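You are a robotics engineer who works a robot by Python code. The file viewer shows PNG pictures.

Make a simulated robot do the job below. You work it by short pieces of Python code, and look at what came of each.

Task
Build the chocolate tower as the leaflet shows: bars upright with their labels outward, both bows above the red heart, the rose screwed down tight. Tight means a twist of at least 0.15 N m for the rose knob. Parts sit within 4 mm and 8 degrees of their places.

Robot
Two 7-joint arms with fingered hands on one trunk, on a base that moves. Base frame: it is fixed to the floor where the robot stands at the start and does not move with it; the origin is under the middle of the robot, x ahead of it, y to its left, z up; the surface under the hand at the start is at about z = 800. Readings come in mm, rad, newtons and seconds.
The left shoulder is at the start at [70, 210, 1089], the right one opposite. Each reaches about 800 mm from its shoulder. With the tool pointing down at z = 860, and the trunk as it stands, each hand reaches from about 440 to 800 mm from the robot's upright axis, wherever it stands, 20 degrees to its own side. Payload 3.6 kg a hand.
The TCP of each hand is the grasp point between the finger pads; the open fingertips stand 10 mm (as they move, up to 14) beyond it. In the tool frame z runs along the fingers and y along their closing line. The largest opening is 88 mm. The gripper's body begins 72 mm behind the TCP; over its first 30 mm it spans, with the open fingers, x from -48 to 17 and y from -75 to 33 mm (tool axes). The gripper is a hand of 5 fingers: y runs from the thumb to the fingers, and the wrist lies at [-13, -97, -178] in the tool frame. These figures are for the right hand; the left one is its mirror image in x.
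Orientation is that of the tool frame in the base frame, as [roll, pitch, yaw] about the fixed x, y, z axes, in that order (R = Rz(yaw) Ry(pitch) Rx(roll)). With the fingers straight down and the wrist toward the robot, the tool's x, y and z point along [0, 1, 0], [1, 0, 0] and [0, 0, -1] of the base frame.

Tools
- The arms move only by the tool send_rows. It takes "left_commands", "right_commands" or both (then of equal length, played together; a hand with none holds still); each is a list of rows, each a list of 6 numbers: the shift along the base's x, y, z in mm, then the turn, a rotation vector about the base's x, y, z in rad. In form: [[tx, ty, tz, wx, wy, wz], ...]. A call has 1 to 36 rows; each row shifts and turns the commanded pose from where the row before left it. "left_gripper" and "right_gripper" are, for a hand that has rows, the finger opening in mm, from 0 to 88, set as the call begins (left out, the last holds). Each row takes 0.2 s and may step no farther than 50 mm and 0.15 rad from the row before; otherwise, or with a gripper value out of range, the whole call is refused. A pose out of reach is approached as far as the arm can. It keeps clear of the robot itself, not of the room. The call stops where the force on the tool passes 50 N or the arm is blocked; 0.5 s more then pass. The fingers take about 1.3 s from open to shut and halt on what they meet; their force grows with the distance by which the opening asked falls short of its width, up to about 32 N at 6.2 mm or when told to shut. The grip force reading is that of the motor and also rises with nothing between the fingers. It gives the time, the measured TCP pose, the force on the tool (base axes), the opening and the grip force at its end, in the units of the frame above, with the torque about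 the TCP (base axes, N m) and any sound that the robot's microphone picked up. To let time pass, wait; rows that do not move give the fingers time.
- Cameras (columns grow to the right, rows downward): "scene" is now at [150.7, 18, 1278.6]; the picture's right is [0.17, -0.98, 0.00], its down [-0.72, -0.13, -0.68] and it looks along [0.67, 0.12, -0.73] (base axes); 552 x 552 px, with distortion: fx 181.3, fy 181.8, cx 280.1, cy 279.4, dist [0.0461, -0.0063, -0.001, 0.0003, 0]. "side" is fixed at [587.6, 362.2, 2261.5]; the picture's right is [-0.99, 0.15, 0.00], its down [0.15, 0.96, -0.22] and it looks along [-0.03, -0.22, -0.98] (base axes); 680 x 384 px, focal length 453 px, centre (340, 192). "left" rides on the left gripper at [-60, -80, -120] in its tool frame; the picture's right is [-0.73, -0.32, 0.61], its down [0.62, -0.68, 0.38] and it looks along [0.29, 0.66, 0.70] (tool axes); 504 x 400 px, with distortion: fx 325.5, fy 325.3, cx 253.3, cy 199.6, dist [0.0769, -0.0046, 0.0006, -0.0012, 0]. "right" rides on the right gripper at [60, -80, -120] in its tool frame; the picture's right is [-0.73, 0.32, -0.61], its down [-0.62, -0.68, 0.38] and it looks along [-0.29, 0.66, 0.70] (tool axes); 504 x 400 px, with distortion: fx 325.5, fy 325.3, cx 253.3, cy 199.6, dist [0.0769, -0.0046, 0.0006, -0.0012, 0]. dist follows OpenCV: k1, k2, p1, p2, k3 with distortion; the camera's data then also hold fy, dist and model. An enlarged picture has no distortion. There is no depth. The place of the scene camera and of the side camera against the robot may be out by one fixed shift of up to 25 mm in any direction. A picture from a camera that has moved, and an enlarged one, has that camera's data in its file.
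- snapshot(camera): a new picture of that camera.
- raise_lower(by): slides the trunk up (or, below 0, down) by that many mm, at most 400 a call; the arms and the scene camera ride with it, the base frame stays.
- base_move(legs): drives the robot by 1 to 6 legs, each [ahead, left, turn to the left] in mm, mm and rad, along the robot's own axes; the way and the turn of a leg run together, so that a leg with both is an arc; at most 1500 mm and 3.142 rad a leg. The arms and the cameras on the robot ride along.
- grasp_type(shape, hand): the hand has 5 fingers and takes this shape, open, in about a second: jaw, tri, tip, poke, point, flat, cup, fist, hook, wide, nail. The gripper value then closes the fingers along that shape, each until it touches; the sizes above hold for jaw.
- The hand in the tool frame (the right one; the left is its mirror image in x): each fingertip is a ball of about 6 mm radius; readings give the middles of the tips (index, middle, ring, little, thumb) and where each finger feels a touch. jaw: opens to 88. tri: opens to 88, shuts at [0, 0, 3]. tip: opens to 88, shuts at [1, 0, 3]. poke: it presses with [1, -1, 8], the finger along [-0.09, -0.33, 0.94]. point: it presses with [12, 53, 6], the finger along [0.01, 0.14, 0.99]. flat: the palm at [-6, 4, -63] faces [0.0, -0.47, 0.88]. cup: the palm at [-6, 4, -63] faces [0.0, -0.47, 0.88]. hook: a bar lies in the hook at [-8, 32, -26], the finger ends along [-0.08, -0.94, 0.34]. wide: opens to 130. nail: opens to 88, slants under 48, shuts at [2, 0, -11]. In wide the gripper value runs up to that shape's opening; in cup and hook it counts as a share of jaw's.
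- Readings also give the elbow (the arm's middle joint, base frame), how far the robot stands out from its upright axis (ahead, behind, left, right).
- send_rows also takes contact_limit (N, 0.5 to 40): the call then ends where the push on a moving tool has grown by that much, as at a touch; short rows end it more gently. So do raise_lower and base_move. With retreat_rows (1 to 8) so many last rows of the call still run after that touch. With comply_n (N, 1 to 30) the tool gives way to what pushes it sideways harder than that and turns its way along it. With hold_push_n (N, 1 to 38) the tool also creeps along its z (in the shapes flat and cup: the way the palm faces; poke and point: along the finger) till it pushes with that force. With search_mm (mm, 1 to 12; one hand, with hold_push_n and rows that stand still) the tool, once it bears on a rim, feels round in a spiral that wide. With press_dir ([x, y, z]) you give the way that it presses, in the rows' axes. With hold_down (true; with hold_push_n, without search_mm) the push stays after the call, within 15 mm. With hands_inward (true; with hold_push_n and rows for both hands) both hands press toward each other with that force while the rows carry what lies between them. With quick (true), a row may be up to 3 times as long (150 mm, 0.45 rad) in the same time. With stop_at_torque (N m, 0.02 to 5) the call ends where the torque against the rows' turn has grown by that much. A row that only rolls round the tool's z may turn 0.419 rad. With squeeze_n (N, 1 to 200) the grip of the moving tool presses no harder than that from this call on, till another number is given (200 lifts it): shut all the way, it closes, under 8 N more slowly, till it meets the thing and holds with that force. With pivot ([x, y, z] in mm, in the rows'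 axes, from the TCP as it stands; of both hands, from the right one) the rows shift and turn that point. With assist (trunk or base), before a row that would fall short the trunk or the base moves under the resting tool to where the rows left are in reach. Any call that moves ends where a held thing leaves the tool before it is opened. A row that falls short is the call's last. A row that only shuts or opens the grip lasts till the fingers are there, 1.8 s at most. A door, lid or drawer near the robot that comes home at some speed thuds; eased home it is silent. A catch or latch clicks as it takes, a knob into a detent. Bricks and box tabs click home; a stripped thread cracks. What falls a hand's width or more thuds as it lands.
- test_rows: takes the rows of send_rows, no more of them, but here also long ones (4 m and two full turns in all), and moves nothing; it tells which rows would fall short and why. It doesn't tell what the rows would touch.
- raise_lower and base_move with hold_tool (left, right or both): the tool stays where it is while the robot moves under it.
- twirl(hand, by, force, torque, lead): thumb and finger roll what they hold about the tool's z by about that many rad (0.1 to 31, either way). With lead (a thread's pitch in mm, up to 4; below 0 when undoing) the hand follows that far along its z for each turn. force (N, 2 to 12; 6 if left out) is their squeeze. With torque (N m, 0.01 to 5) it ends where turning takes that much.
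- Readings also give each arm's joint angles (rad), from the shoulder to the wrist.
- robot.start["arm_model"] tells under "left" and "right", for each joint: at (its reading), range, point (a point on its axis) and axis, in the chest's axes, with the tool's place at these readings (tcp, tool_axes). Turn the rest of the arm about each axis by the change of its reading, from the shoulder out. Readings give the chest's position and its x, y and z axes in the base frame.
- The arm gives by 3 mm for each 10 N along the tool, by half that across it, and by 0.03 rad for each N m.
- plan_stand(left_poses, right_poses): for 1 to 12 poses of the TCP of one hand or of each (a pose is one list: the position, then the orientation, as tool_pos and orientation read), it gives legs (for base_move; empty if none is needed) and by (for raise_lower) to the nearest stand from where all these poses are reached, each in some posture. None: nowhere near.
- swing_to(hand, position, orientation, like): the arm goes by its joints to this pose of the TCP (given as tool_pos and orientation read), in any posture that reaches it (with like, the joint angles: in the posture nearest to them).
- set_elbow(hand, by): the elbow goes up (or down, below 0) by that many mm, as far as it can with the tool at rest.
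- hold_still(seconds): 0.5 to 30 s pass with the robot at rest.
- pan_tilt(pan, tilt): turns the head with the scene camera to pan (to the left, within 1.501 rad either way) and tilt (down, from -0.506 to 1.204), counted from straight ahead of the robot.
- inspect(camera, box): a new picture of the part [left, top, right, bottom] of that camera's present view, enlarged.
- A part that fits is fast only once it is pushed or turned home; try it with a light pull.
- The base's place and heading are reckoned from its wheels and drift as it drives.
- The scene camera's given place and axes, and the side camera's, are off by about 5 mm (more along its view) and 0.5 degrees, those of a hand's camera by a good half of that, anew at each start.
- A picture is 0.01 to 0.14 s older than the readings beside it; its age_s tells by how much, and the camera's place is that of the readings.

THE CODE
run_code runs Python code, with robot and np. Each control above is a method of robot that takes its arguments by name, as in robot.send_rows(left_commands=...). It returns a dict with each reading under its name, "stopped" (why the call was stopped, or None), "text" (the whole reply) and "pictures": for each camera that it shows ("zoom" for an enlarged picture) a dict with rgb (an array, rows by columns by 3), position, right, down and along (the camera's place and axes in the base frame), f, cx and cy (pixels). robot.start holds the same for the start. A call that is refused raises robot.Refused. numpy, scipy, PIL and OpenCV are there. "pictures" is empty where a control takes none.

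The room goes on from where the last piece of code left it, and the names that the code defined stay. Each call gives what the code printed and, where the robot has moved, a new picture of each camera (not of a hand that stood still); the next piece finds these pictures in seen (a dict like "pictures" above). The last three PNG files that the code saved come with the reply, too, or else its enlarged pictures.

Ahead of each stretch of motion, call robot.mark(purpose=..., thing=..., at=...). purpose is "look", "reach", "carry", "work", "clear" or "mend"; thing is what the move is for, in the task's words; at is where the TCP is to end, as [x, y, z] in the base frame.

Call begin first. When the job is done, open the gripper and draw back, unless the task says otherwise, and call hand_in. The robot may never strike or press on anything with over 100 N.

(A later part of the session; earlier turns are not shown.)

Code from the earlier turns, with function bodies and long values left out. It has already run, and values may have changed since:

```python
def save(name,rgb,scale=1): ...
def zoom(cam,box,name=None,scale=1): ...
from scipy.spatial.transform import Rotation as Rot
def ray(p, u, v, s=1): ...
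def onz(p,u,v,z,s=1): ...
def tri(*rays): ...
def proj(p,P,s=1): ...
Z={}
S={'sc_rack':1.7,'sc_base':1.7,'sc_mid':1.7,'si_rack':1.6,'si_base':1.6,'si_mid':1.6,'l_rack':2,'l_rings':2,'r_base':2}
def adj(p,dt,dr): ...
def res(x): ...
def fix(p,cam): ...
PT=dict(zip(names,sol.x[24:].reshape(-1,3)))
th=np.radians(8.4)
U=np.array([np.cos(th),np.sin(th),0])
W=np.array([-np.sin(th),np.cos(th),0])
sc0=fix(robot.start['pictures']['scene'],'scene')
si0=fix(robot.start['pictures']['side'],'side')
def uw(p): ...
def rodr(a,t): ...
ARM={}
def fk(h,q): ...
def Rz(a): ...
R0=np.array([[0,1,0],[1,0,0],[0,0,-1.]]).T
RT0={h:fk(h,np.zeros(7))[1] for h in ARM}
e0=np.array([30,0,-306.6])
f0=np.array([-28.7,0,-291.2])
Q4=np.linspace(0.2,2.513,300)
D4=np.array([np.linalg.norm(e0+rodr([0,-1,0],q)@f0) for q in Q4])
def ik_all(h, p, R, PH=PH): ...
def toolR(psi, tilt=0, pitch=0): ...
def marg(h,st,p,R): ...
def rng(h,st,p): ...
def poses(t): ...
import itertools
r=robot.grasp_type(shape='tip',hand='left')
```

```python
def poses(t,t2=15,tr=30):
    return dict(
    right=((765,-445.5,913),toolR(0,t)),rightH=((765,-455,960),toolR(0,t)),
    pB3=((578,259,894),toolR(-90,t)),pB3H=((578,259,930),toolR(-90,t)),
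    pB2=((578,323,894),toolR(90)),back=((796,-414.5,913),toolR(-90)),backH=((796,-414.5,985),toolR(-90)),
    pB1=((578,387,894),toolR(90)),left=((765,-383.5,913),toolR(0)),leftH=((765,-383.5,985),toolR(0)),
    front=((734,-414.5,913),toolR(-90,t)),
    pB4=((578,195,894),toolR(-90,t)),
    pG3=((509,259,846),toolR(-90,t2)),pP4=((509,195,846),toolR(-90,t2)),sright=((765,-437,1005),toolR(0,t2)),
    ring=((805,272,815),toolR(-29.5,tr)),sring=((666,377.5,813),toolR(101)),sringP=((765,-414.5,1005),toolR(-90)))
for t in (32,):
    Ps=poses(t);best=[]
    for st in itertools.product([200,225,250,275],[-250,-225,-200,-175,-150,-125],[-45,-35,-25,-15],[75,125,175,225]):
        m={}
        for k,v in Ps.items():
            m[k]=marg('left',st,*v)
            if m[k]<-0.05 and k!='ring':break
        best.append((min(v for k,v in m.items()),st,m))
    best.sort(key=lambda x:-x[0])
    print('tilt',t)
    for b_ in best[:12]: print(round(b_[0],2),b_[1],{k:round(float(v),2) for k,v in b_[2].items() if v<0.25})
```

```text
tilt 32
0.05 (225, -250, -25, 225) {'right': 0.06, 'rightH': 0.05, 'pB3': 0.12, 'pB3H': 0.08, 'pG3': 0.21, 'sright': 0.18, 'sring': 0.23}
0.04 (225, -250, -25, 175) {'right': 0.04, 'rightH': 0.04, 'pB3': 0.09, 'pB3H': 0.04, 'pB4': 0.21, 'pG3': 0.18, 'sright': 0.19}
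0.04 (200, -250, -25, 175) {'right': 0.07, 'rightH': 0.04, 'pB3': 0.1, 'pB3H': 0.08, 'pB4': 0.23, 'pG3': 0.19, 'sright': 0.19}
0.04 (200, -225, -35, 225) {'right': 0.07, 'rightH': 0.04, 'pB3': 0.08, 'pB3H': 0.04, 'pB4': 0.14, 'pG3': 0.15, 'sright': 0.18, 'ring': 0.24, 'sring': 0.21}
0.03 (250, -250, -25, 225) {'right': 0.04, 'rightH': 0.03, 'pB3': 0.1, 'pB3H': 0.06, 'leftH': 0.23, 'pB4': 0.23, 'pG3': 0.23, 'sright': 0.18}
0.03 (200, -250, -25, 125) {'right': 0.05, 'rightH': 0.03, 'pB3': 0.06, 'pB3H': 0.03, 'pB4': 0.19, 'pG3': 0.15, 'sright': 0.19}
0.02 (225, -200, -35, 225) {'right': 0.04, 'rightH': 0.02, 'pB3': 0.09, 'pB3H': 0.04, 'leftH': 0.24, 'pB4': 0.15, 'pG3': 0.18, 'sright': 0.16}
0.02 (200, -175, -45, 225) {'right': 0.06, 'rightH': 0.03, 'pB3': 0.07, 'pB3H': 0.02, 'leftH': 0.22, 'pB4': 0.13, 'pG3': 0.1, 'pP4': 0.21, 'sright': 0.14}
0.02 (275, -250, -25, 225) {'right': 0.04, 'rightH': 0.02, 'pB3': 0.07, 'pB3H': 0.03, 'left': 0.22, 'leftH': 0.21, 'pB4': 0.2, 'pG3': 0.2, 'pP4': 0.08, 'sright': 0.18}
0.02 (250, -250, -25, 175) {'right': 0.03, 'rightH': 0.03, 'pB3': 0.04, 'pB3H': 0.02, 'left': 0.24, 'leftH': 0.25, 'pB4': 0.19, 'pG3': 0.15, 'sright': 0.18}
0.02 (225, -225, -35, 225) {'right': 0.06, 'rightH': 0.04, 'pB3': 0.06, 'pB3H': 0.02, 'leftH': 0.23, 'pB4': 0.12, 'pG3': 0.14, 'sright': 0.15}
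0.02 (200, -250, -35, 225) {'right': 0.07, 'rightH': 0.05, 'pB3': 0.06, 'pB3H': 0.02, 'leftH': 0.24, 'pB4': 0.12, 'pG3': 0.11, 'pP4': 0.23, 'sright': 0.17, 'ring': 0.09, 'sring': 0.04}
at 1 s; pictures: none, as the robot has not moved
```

```python
def poses(t,t2=12,tr=20,var=0):
    d=dict(
    right=((765,-445.5,915),toolR(0,t)),rightH=((765,-450,960),toolR(0,t)),
    pB4=((578,195,894),toolR(-90,t)),pB4H=((578,195,930),toolR(-90,t)))
    if var==0: d.update(pB3=((578,259,894),toolR(-90,t)),pB3H=((578,259,925),toolR(-90,t)),front=((734,-414.5,913),toolR(-90,t)))
    else: d.update(pB3=((578,259,894),toolR(90,-var)),front=((734,-414.5,913),toolR(90,-var)),frontH=((730,-414.5,960),toolR(90,-var)))
    d.update(pB2=((578,323,894),toolR(90)),back=((796,-414.5,913),toolR(-90)),backH=((796,-414.5,985),toolR(-90)),
    pB1=((578,387,894),toolR(90)),left=((765,-383.5,913),toolR(0)),leftH=((765,-383.5,985),toolR(0)),
    pG3=((509,259,846),toolR(-90,t2)),pP4=((509,195,846),toolR(-90,t2)),sright=((765,-437,1005),toolR(0,t2)),
    ring=((810,280,815),toolR(-29.5,tr)),sring=((666,377.5,813),toolR(101)),sringP=((765,-414.5,1005),toolR(-90)))
    return d
for t,var in ((26,0),(26,40),(26,50)):
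    Ps=poses(t,var=var);best=[]
    for st in itertools.product([175,200,225,250],[-300,-275,-250,-225,-200,-175],[-45,-35,-25,-15],[125,175,225,275]):
        m={}
        for k,v in Ps.items():
            m[k]=marg('left',st,*v)
            if m[k]<0.02 and k!='ring':break
        best.append((min(v for k,v in m.items()),st,m))
    best.sort(key=lambda x:-x[0])
    print('tilt',t,var)
    for b_ in best[:6]: print(round(b_[0],2),b_[1],{k:round(float(v),2) for k,v in b_[2].items() if v<0.25})
p=robot.snapshot(camera='left')['pictures']['left'];save('a.png',p['rgb'],2)
```

```text
tilt 26 0
0.1 (200, -250, -25, 175) {'right': 0.12, 'rightH': 0.1, 'pB4H': 0.25, 'pB3': 0.15, 'pB3H': 0.13, 'pG3': 0.16, 'sright': 0.21, 'ring': 0.13}
0.1 (250, -250, -25, 225) {'right': 0.11, 'rightH': 0.1, 'pB3': 0.14, 'pB3H': 0.12, 'leftH': 0.23, 'pG3': 0.21, 'sright': 0.19, 'ring': 0.14}
0.1 (225, -225, -25, 225) {'right': 0.1, 'rightH': 0.1, 'pB3': 0.23, 'pB3H': 0.22, 'pG3': 0.18, 'sright': 0.21, 'ring': 0.16}
0.09 (175, -250, -25, 125) {'right': 0.11, 'rightH': 0.09, 'pB4H': 0.2, 'pB3': 0.13, 'pB3H': 0.1, 'pG3': 0.12, 'sright': 0.21, 'ring': 0.19}
0.09 (225, -250, -25, 175) {'right': 0.11, 'rightH': 0.1, 'pB4H': 0.23, 'pB3': 0.12, 'pB3H': 0.09, 'pG3': 0.2, 'sright': 0.21}
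0.09 (225, -225, -25, 175) {'right': 0.1, 'rightH': 0.09, 'pB3': 0.2, 'pB3H': 0.14, 'sright': 0.21}
tilt 26 40
0.02 (250, -175, -45, 225) {'right': 0.09, 'rightH': 0.06, 'pB4': 0.06, 'pB4H': 0.02}
0.02 (225, -250, -15, 175) {'right': 0.02}
0.02 (250, -250, -45, 125) {'right': 0.04, 'rightH': 0.02}
0.02 (175, -250, -25, 225) {'right': 0.02}
0.02 (200, -250, -35, 125) {'right': 0.08, 'rightH': 0.08, 'pB4': 0.04, 'pB4H': 0.02}
0.02 (200, -200, -45, 175) {'right': 0.08, 'rightH': 0.07, 'pB4': 0.02}
tilt 26 50
0.02 (250, -175, -45, 225) {'right': 0.09, 'rightH': 0.06, 'pB4': 0.06, 'pB4H': 0.02}
0.02 (225, -250, -15, 175) {'right': 0.02}
0.02 (250, -250, -45, 125) {'right': 0.04, 'rightH': 0.02}
0.02 (175, -250, -25, 225) {'right': 0.02}
0.02 (200, -250, -35, 125) {'right': 0.08, 'rightH': 0.08, 'pB4': 0.04, 'pB4H': 0.02}
0.02 (200, -200, -45, 175) {'right': 0.08, 'rightH': 0.07, 'pB4': 0.02}
at 1 s; pictures: a.png
```

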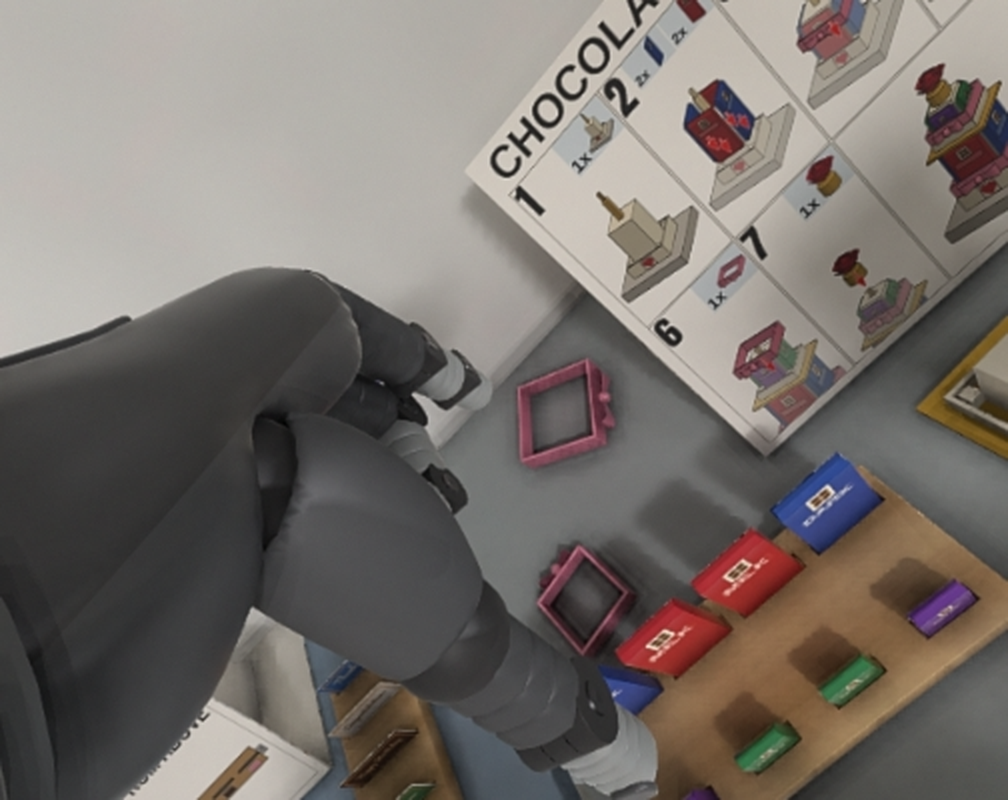

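```python
z=fix(zoom('side',[440,140,540,230],'a.png',1.6),'side');Z['si_col']=z
print(z['rgb'].shape)
z2=fix(zoom('scene',[200,400,370,520],'b.png',1.5),'scene')
for zz in (200,260,320):
    print(zz,onz(si0,402,192,zz),onz(sc0,283,433,zz),onz(sc0,266,430,zz))
for st in [(225,-230,-25,220),(200,-235,-25,190),(200,-230,-27,200),(210,-230,-25,210)]:
    Ps=poses(26);Ps['hold']=((509,251,1161),toolR(-8.4))
    print(st,{k:round(float(marg('left',st,*v)),2) for k,v in Ps.items()})
```

```text
(384, 680, 3)
200 [231.  -50.6 200. ] [225.5  17.  200. ] [222.4  95.5 200. ]
260 [241.4 -38.6 260. ] [221.7  16.9 260. ] [218.8  91.1 260. ]
320 [251.8 -26.5 320. ] [217.9  16.8 320. ] [215.2  86.7 320. ]
(225, -230, -25, 220) {'right': 0.11, 'rightH': 0.1, 'pB4': 0.37, 'pB4H': 0.31, 'pB3': 0.22, 'pB3H': 0.19, 'front': 0.77, 'pB2': 0.52, 'back': 0.5, 'backH': 0.74, 'pB1': 0.51, 'left': 0.3, 'leftH': 0.28, 'pG3': 0.17, 'pP4': 0.31, 'sright': 0.21, 'ring': 0.16, 'sring': 0.38, 'sringP': 0.74, 'hold': 0.13}
(200, -235, -25, 190) {'right': 0.12, 'rightH': 0.1, 'pB4': 0.33, 'pB4H': 0.28, 'pB3': 0.19, 'pB3H': 0.18, 'front': 0.78, 'pB2': 0.55, 'back': 0.43, 'backH': 0.63, 'pB1': 0.55, 'left': 0.32, 'leftH': 0.29, 'pG3': 0.17, 'pP4': 0.31, 'sright': 0.22, 'ring': 0.15, 'sring': 0.37, 'sringP': 0.72, 'hold': 0.14}
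(200, -230, -27, 200) {'right': 0.13, 'rightH': 0.11, 'pB4': 0.34, 'pB4H': 0.29, 'pB3': 0.17, 'pB3H': 0.15, 'front': 0.78, 'pB2': 0.53, 'back': 0.44, 'backH': 0.66, 'pB1': 0.52, 'left': 0.31, 'leftH': 0.29, 'pG3': 0.17, 'pP4': 0.33, 'sright': 0.21, 'ring': 0.13, 'sring': 0.35, 'sringP': 0.72, 'hold': 0.14}
(210, -230, -25, 210) {'right': 0.12, 'rightH': 0.1, 'pB4': 0.36, 'pB4H': 0.32, 'pB3': 0.23, 'pB3H': 0.18, 'front': 0.78, 'pB2': 0.54, 'back': 0.41, 'backH': 0.64, 'pB1': 0.54, 'left': 0.32, 'leftH': 0.29, 'pG3': 0.12, 'pP4': 0.31, 'sright': 0.22, 'ring': 0.13, 'sring': 0.36, 'sringP': 0.73, 'hold': 0.15}
at 1 s; pictures: a.png, b.png
```

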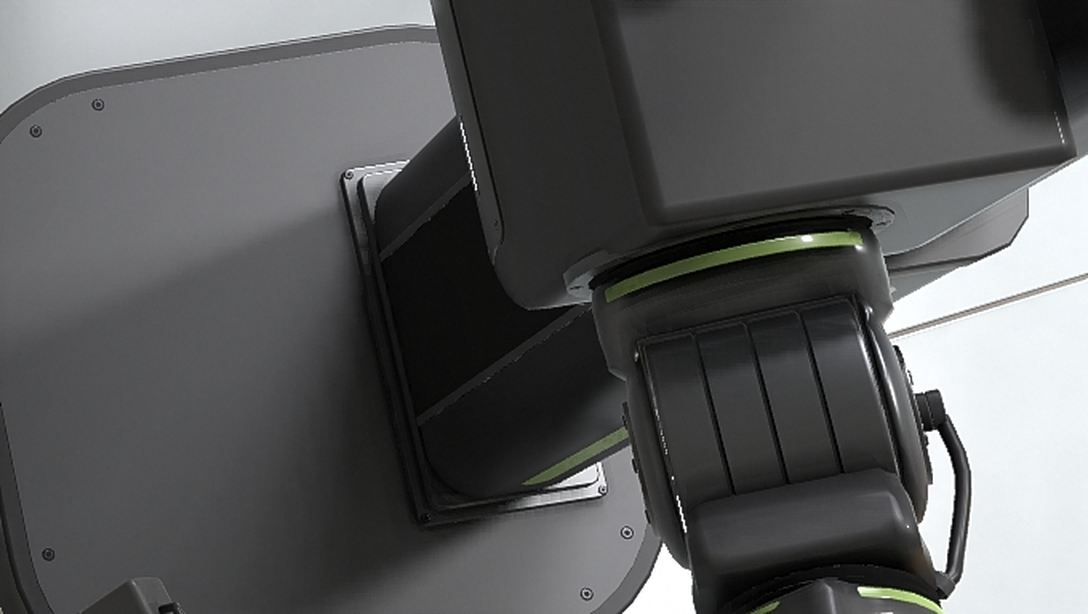

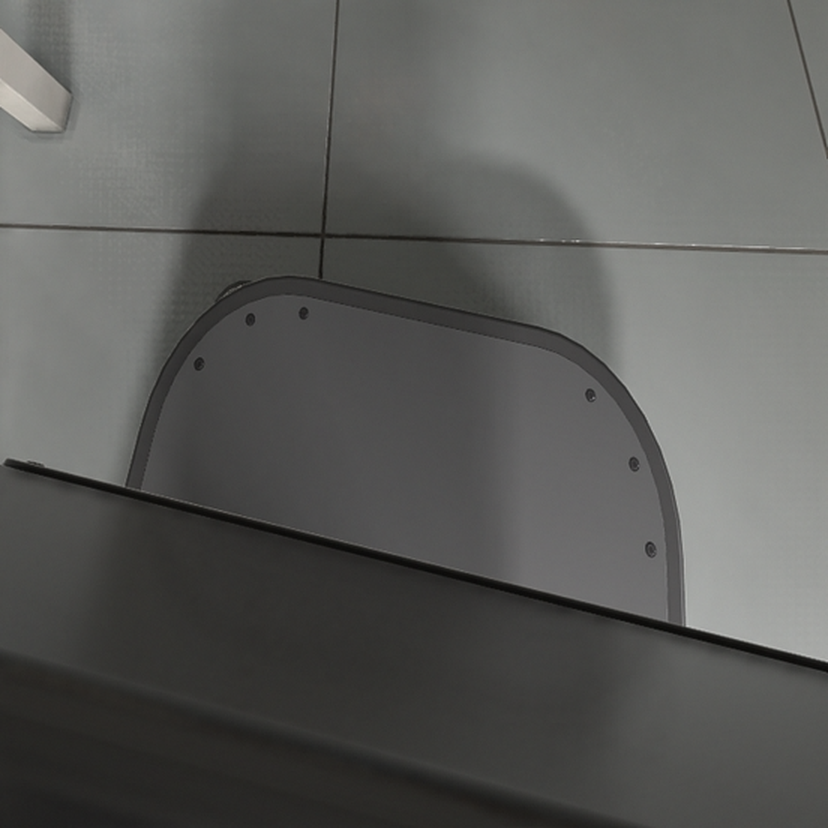

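```python
def show(r,h='left'):
    print('stopped:',r['stopped'],'| t',r['clock'],'| pos',r[h+'_tool_pos'],r[h+'_orientation'],'| F',r[h+'_wrist_force'],'M',r[h+'_moment'],'| w',r[h+'_gripper_width'],r[h+'_gripper_force'])
    print('  q',r[h+'_joint angles'],'elbow',r[h+'_elbow'],'tips',r[h+'_fingertips'][0],r[h+'_fingertips'][4],{k:v for k,v in r.items() if 'touch' in k or 'sound' in k or 'heard' in k})
Z['l_th0']=zoom('left',[250,320,350,400],'a.png',2)
tgt=225*U-230*W;hd=np.radians(-25)+th
V=np.array([[np.sin(hd)/hd,-(1-np.cos(hd))/hd],[(1-np.cos(hd))/hd,np.sin(hd)/hd]])
v=np.linalg.solve(V,tgt[:2]);print(tgt,hd,v)
robot.mark(purpose='reach',thing='red bar',at=[524.6,404.0,894])
r=robot.raise_lower(by=220,hold_tool='left');show(r)
if r['stopped'] is None:
    r=robot.base_move(legs=[[float(v[0]),float(v[1]),float(hd)]],hold_tool='left');print(r['text'])
```

```text
[ 256.2 -194.7    0. ] -0.28972465583105866 [ 282.6 -156.2]
stopped: None | t 4.7 | pos [467.5, 323.4, 1160.3] [-3.14, 0.0, 1.569] | F [0.1, 0.1, -0.9] M [-0.01, 0.02, 0.0] | w 87.9 0.1
  q [2.473, 1.395, -2.428, 2.194, 1.227, -1.061, 0.869] elbow [129.7, 508.8, 1349.5] tips [-0.4, 48.9, 2.0] [0.4, -50.6, 1.3] {}
clock: 9.2
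left_tool_pos: [465.3, 326.0, 1160.7]
left_orientation: [3.14, 0.004, 1.566]
left_wrist_force: [0.1, -0.4, 0.0]
left_moment: [-0.01, 0.02, 0.0]
left_gripper_width: 87.9
left_gripper_force: 0.1
left_shape: tip
left_fingertips: [[-0.4, 48.9, 2.0], [7.3, -3.6, -38.8], [21.4, -5.7, -45.6], [29.2, -6.9, -52.3], [0.4, -50.6, 1.3]]
left_joint angles: [2.079, 2.459, -1.585, 2.402, 1.471, -1.421, 0.093]
left_elbow: [105.8, 331.8, 1202.2]
right_tool_pos: [677.0, -331.8, 1344.9]
right_orientation: [-3.139, 0.001, 1.402]
right_wrist_force: [-0.3, 0.1, -1.1]
right_moment: [0.02, -0.02, -0.01]
right_gripper_width: 87.6
right_gripper_force: 0.1
right_shape: jaw
right_fingertips: [[4.1, 48.9, 1.8], [-8.4, 49.9, 2.6], [-22.8, 49.7, -0.4], [-35.8, 48.1, -15.3], [-0.9, -49.5, 0.5]]
right_joint angles: [2.189, 0.668, -1.717, 1.674, 1.532, -1.412, 1.011]
right_elbow: [371.7, -528.4, 1456.0]
trunk travel left (down, up): [-844.0, 96.0]
robot x, y, heading: [154.5, -104.3, -0.166]
stands out: [615.0, 267.0, 531.0, 446.0]
chest position: [157.2, -104.9, 1307.9]
chest axes: [[0.9859, -0.1671, -0.001], [0.1671, 0.9859, -0.001], [0.0011, 0.0008, 1.0]]
head pan, tilt: [0.175, 0.822]
cut short: leg 1
at 9 s; pictures: scene, right, left, side, a.png
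```

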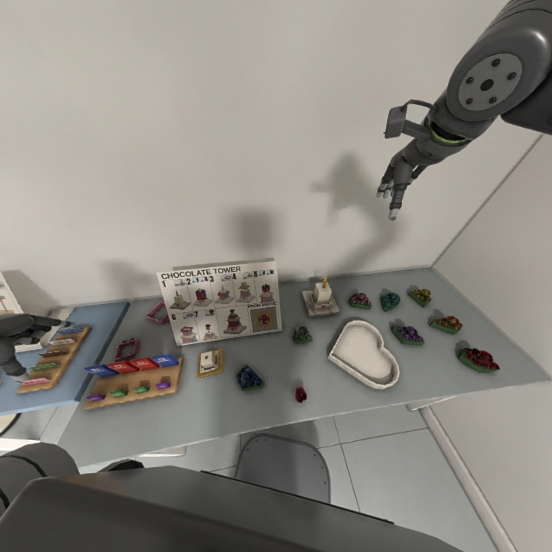

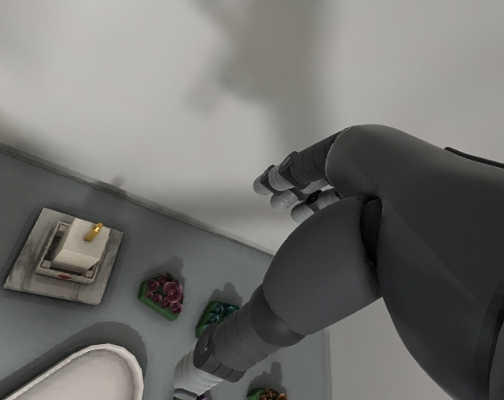

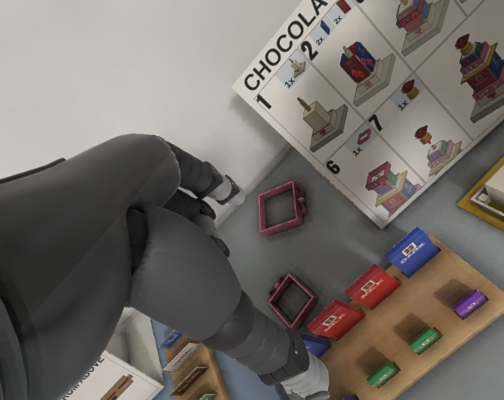

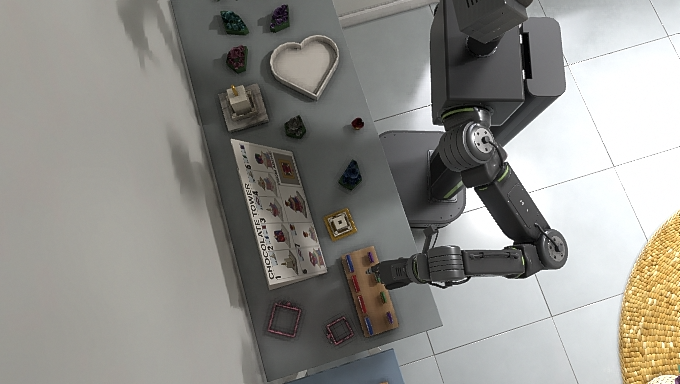

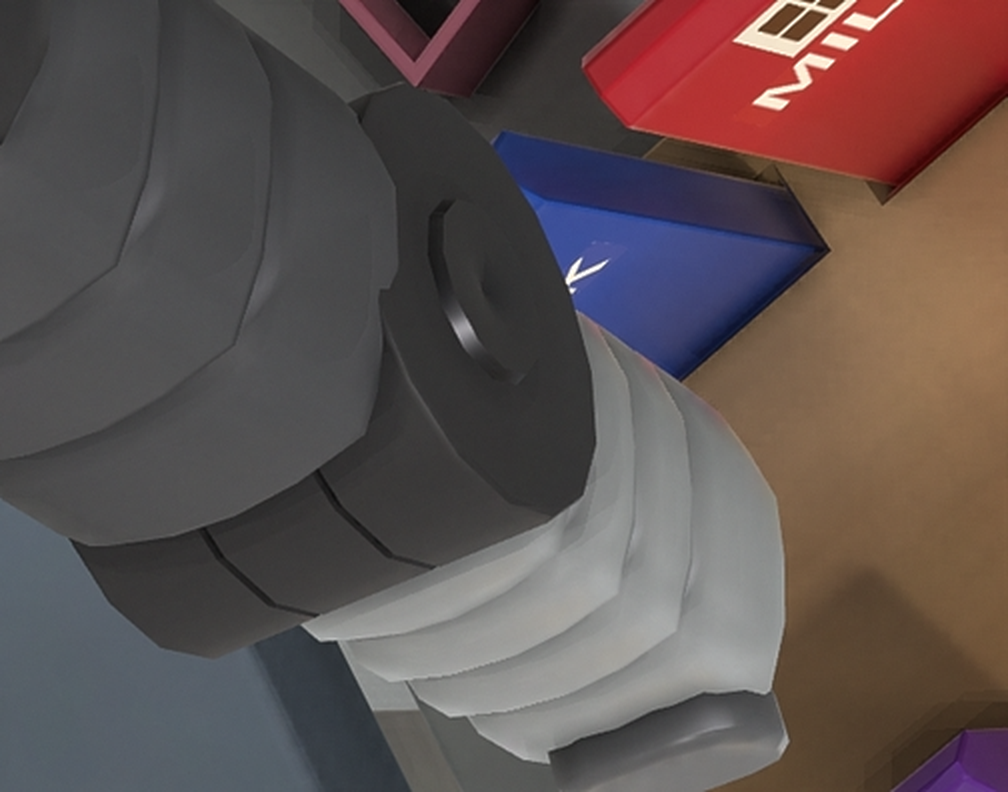

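```python
last=r
Z['r_tw1']=zoom('right',[20,195,130,300],'a.png',2)
Z['sc_rk1']=zoom('scene',[80,340,185,415],'b.png',1.7)
Z['l_rk1']=zoom('left',[290,215,504,400],'c.png',2)
S.update(r_tw1=2,sc_rk1=1.7,l_rk1=2,l_th0=2)
p=Z['l_th0'];tp=np.array(robot.start['left_tool_pos'])+np.array([-50.6,0.4,4])
d1=ray(p,700,400,2)[1];d2=ray(p,430,700,2)[1];print('thumb',np.arccos(d1@d2)*np.linalg.norm(tp-p['position']))
```

```text
thumb 13.729671991817618
at 9 s; pictures: a.png, b.png, c.png
```

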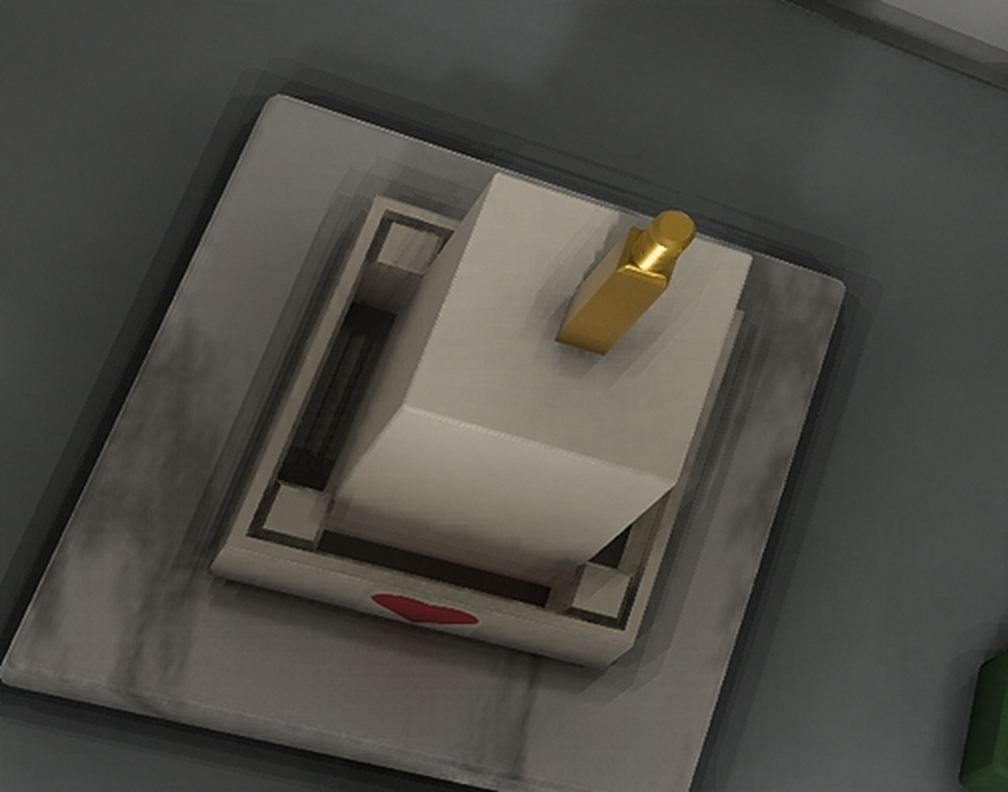

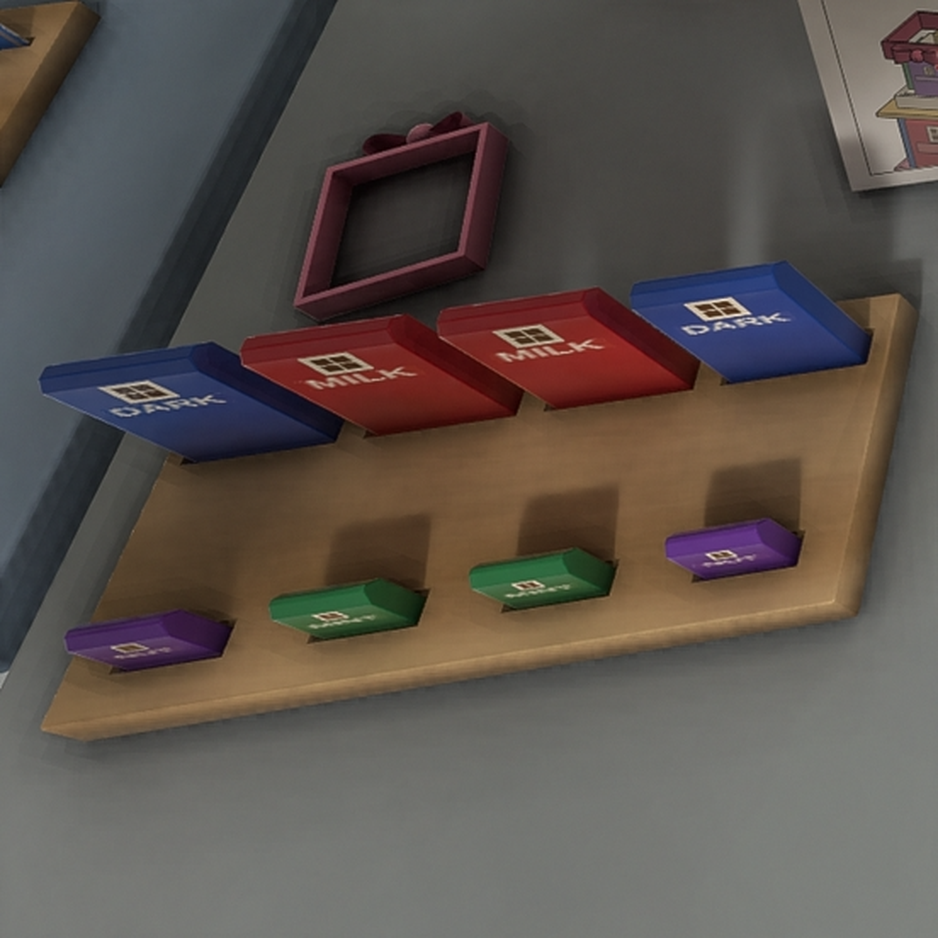

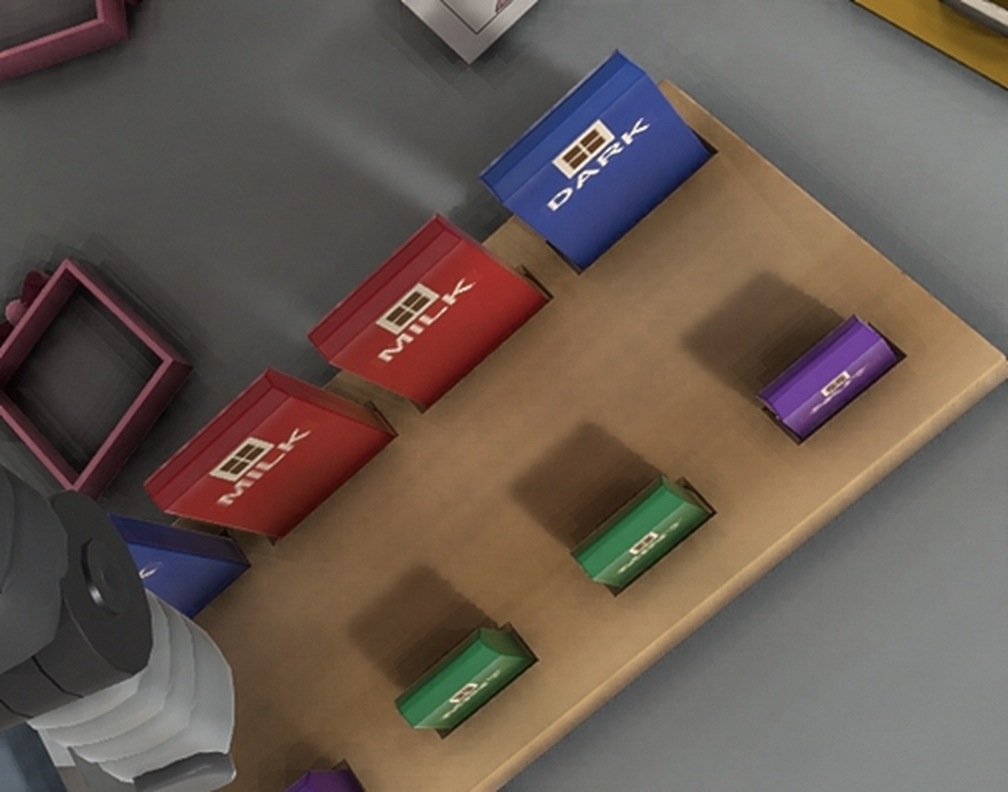

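```python
for n,k,l_,r_,zz in [('B1','sc_bars2',(115,197),(388,200),898.8),('B2','sc_bars2',(471,203),(746,207),898.8),('B3','sc_bars',(69,207),(346,210),898.8),('B4','sc_bars',(425,211),(702,215),898.8),
   ('P1','sc_bars2',(111,674),(287,678),850),('G2','sc_bars2',(473,682),(650,685),850),('G3','sc_bars',(79,687),(258,690),850),('P4','sc_bars',(442,692),(620,695),850)]:
    q=fix(Z[k],'scene');A_=uw(onz(q,*l_,zz,1.7));B_=uw(onz(q,*r_,zz,1.7));print(n,A_,B_,(A_+B_)/2,round(np.linalg.norm(A_-B_),1))
# drift: left camera now
q=Z['l_rk1']
for n,uv in dict(B4_slL=(579,273),B4_slR=(718,151),P4_slL=(799,444),P4_slR=(906,356),ringS_farR=(67,259),leaf_L=(470,62),B4_bkR=(617,52)).items():
    print(n,uw(onz(q,*uv,PT[n][2],2)),uw(PT[n]))
q=Z['r_tw1']
for n,uv in dict(core_FL=(404,405),core_FR=(674,482),core_BL=(497,173),tray_FL=(227,546),tray_BL=(375,197),tray_FR=(635,645),rodtip=(676,227)).items():
    print(n,uw(onz(q,*uv,PT[n][2],2)),uw(PT[n]))
RB=Rz(th)   # table axes -> base axes
def B(p): return RB@np.array(p,float)
def cur(r,h='left'):
    return np.array(r[h+'_tool_pos']),Rot.from_euler('xyz',r[h+'_orientation']).as_matrix()
def ang(Ra,Rb): return Rot.from_matrix(Rb@Ra.T).as_rotvec()
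def seg_rows(p0,R_0,p1,R_1,step=45,astep=0.135,n=None):
    w=ang(R_0,R_1)
    if n is None: n=max(1,int(np.ceil(max(np.linalg.norm(p1-p0)/step,np.linalg.norm(w)/astep))))
    return [list(map(float,np.r_[(p1-p0)/n,w/n]))]*n
def stand(r):
    x,y,hd=r['robot x, y, heading'];c=np.array(r['chest position']);c2=uw(c-Rz(hd)@[2.7,1.1,0])
    return (c2[0],c2[1],np.degrees(hd-th),c[2]-1089.8)
print(stand(last),[marg('left',stand(last),(578,195,z_),toolR(-90,26)) for z_ in (895,930)])
p0,R_0=cur(last)
rows=seg_rows(p0,R_0,B((577,195,930)),RB@toolR(-90,26))
print(len(rows));print(robot.test_rows(left_commands=rows)['text'])
```

```text
B1 [573.2 409.  898.8] [573.4 360.6 898.8] [573.3 384.8 898.8] 48.4
B2 [572.9 345.7 898.8] [572.8 297.1 898.8] [572.9 321.4 898.8] 48.6
B3 [573.5 282.9 898.8] [573.7 233.8 898.8] [573.6 258.3 898.8] 49.1
B4 [573.7 219.8 898.8] [573.6 170.9 898.8] [573.6 195.4 898.8] 49.0
P1 [505.4 400.8 850. ] [505.2 370.  850. ] [505.3 385.4 850. ] 30.8
G2 [505.  337.6 850. ] [504.9 306.8 850. ] [504.9 322.2 850. ] 30.7
G3 [504.8 274.2 850. ] [504.8 243.1 850. ] [504.8 258.7 850. ] 31.1
P4 [505.  211.2 850. ] [505.  180.4 850. ] [505.  195.8 850. ] 30.9
B4_slL [571.6 223.3 826.2] [571.3 222.  826.2]
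B4_slR [571.4 170.3 826. ] [571.3 168.6 826. ]
P4_slL [503.2 214.6 826.2] [503.2 213.4 826.2]
P4_slR [503.2 179.5 826.1] [503.  177.7 826.1]
ringS_farR [700.4 355.6 818.9] [701.6 353.5 818.9]
leaf_L [652.  199.3 808.9] [651.7 197.9 808.9]
B4_bkR [580.3 173.6 902.9] [580.5 171.7 902.9]
core_FL [ 744.  -389.   922.5] [ 739.6 -388.7  922.5]
core_FR [ 744.3 -441.6  922.4] [ 738.6 -440.7  922.4]
core_BL [ 796.3 -388.3  922.4] [ 790.6 -387.8  922.4]
tray_FL [ 727.7 -373.7  852.6] [ 724.1 -373.9  852.6]
tray_BL [ 811.1 -372.3  852.5] [ 806.6 -372.8  852.5]
tray_FR [ 729.  -457.5  852.7] [ 723.3 -456.2  852.7]
rodtip [ 770.3 -415.6  986.4] [ 764.9 -414.   986.4]
(np.float64(137.282061913735), np.float64(-126.95524756590709), np.float64(-17.91109939917167), np.float64(218.10000000000014)) [np.float64(0.43368899604582767), np.float64(0.380008392016264)]
11
every row is in reach
left fingertips at the last pose, as now bent (base frame): [[548.0, 227.0, 929.0], [529.0, 277.0, 969.0], [538.0, 282.0, 981.0], [543.0, 283.0, 990.0], [533.0, 325.0, 930.0]]
at 9 s; pictures: scene, side
```

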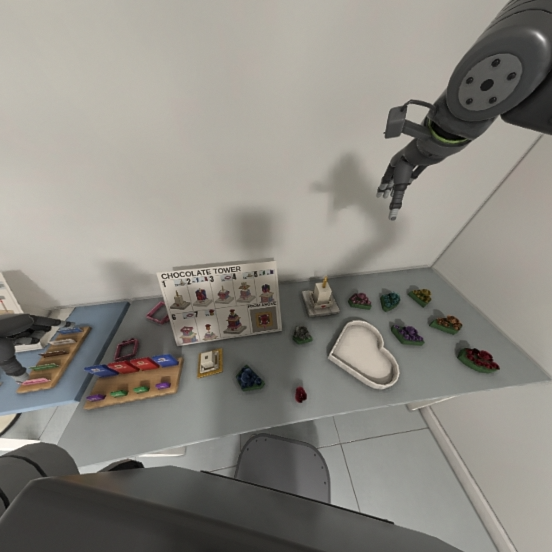

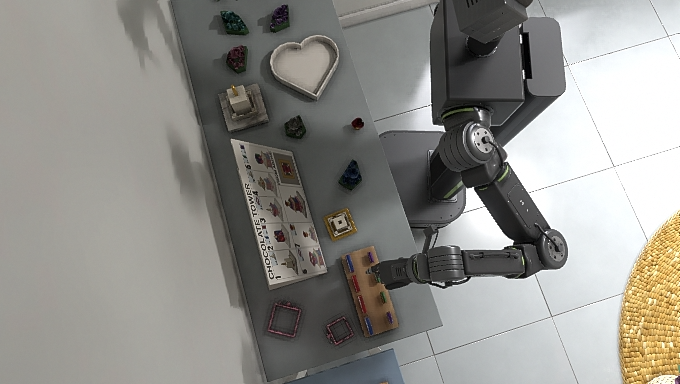

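```python
def go(wps,grip=None,h='left',step=45,astep=0.135,test=False,**kw):
    """wps: list of (pos in table axes, R in table axes[, n rows])"""
    global last
    p,R=cur(last,h);rows=[]
    for w_ in wps:
        p1=B(w_[0]);R1=RB@w_[1] if w_[1] is not None else R
        rows+=seg_rows(p,R,p1,R1,step,astep,w_[2] if len(w_)>2 else None);p,R=p1,R1
    if test:
        print(len(rows),robot.test_rows(**{h+'_commands':rows})['text']);return
    a={h+'_commands':rows}
    if grip is not None:a[h+'_gripper']=grip
    last=robot.send_rows(**a,**kw);show(last,h);state(h);return last
def state(h='left'):
    p,R=cur(last,h);Rt=RB.T@R
    e=Rot.from_matrix(Rt@R0.T).as_euler('ZXY',degrees=True)
    print('  table pose',np.round(uw(p),1),'psi,tilt,pitch',np.round(e,1))
robot.mark(purpose='reach',thing='blue bar (right side)',at=B((578,196,897)).tolist())
go([((578,196.5,930),toolR(-90,26),14)],grip=53)
print(last['text'])
```

```text
stopped: None | t 13.4 | pos [541.3, 276.5, 930.4] [3.136, -0.451, 0.151] | F [-0.1, 1.2, -0.4] M [0.03, 0.0, -0.01] | w 55.0 0.0
  q [2.147, 2.166, -2.536, 1.885, 1.864, -0.799, -1.876] elbow [185.8, 370.0, 1199.9] tips [-0.2, 33.0, 4.2] [1.4, -33.2, 2.6] {}
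  table pose [575.9 194.5 930.4] psi,tilt,pitch [-89.7  25.8  -0.3]
clock: 13.4
left_tool_pos: [541.3, 276.5, 930.4]
left_orientation: [3.136, -0.451, 0.151]
left_wrist_force: [-0.1, 1.2, -0.4]
left_moment: [0.03, 0.0, -0.01]
left_gripper_width: 55.0
left_gripper_force: 0.0
left_shape: tip
left_fingertips: [[-0.2, 33.0, 4.2], [7.1, -3.9, -40.1], [21.4, -5.7, -45.6], [30.9, -6.9, -52.0], [1.4, -33.2, 2.6]]
left_joint angles: [2.147, 2.166, -2.536, 1.885, 1.864, -0.799, -1.876]
left_elbow: [185.8, 370.0, 1199.9]
right_tool_pos: [677.4, -331.9, 1344.6]
right_orientation: [-3.139, 0.001, 1.402]
right_wrist_force: [-0.1, 0.7, -0.6]
right_moment: [0.0, -0.01, 0.02]
right_gripper_width: 87.6
right_gripper_force: 0.0
right_shape: jaw
right_fingertips: [[4.1, 48.9, 1.8], [-8.4, 49.9, 2.6], [-22.8, 49.7, -0.4], [-35.8, 48.1, -15.3], [-0.9, -49.5, 0.5]]
right_joint angles: [2.19, 0.668, -1.716, 1.672, 1.534, -1.414, 1.009]
right_elbow: [371.7, -522.2, 1454.3]
left joints allow a turn about the tool's z of: [2.618, -0.873]
trunk travel left (down, up): [-844.0, 96.0]
robot x, y, heading: [154.4, -104.3, -0.166]
stands out: [616.0, 267.0, 575.0, 445.0]
chest position: [156.6, -104.0, 1308.0]
chest axes: [[0.9859, -0.1671, -0.0016], [0.1671, 0.9859, -0.0009], [0.0017, 0.0006, 1.0]]
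head pan, tilt: [0.175, 0.822]
at 13 s; pictures: scene, left, side
```

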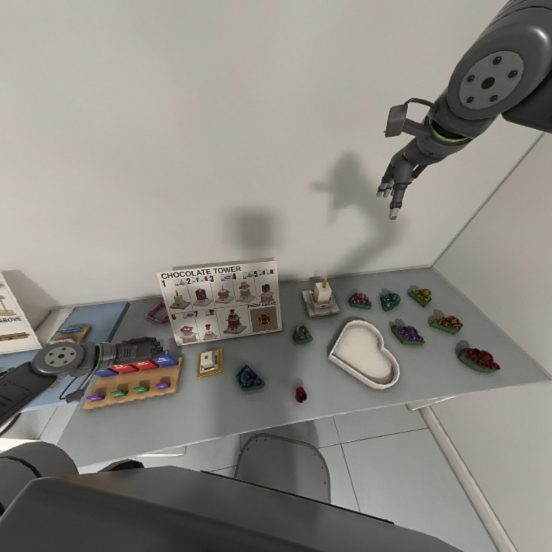

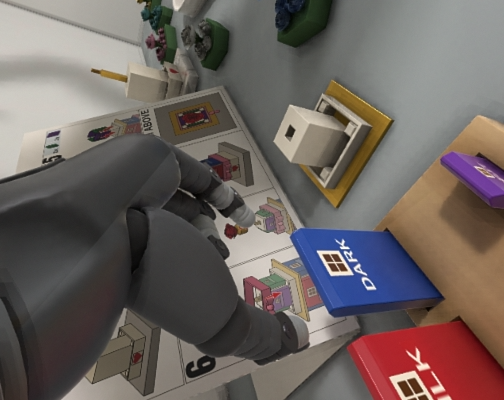

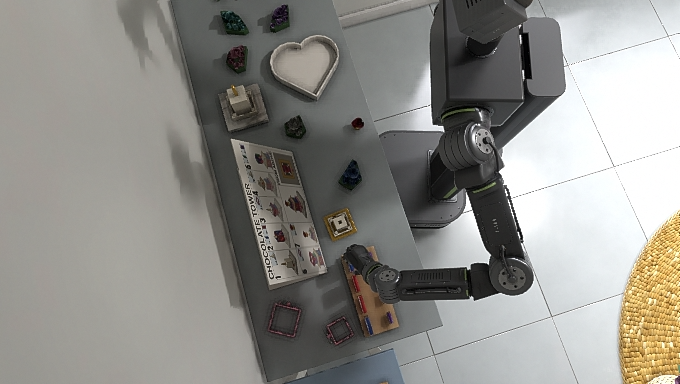

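```python
TP={}  # tool pose for each left picture
def lz(name,box,file,cam='left'):
    Z[name]=zoom(cam,box,file,2);S[name]=2;TP[name]=cur(last,cam)
for k in ['l_rack','l_rings','l_bar','l_small']: TP[k]=cur(robot.start)
TP['l_rk1']=(np.array([465.3,326.0,1160.7]),Rot.from_euler('xyz',[3.14,0.004,1.566]).as_matrix())
lz('l_b4',[270,210,460,375],'a.png')
lz('l_t2',[262,70,402,215],'b.png')
lz('l_tip',[205,180,330,370],'c.png')
```

```text
at 13 s; pictures: a.png, b.png, c.png
```

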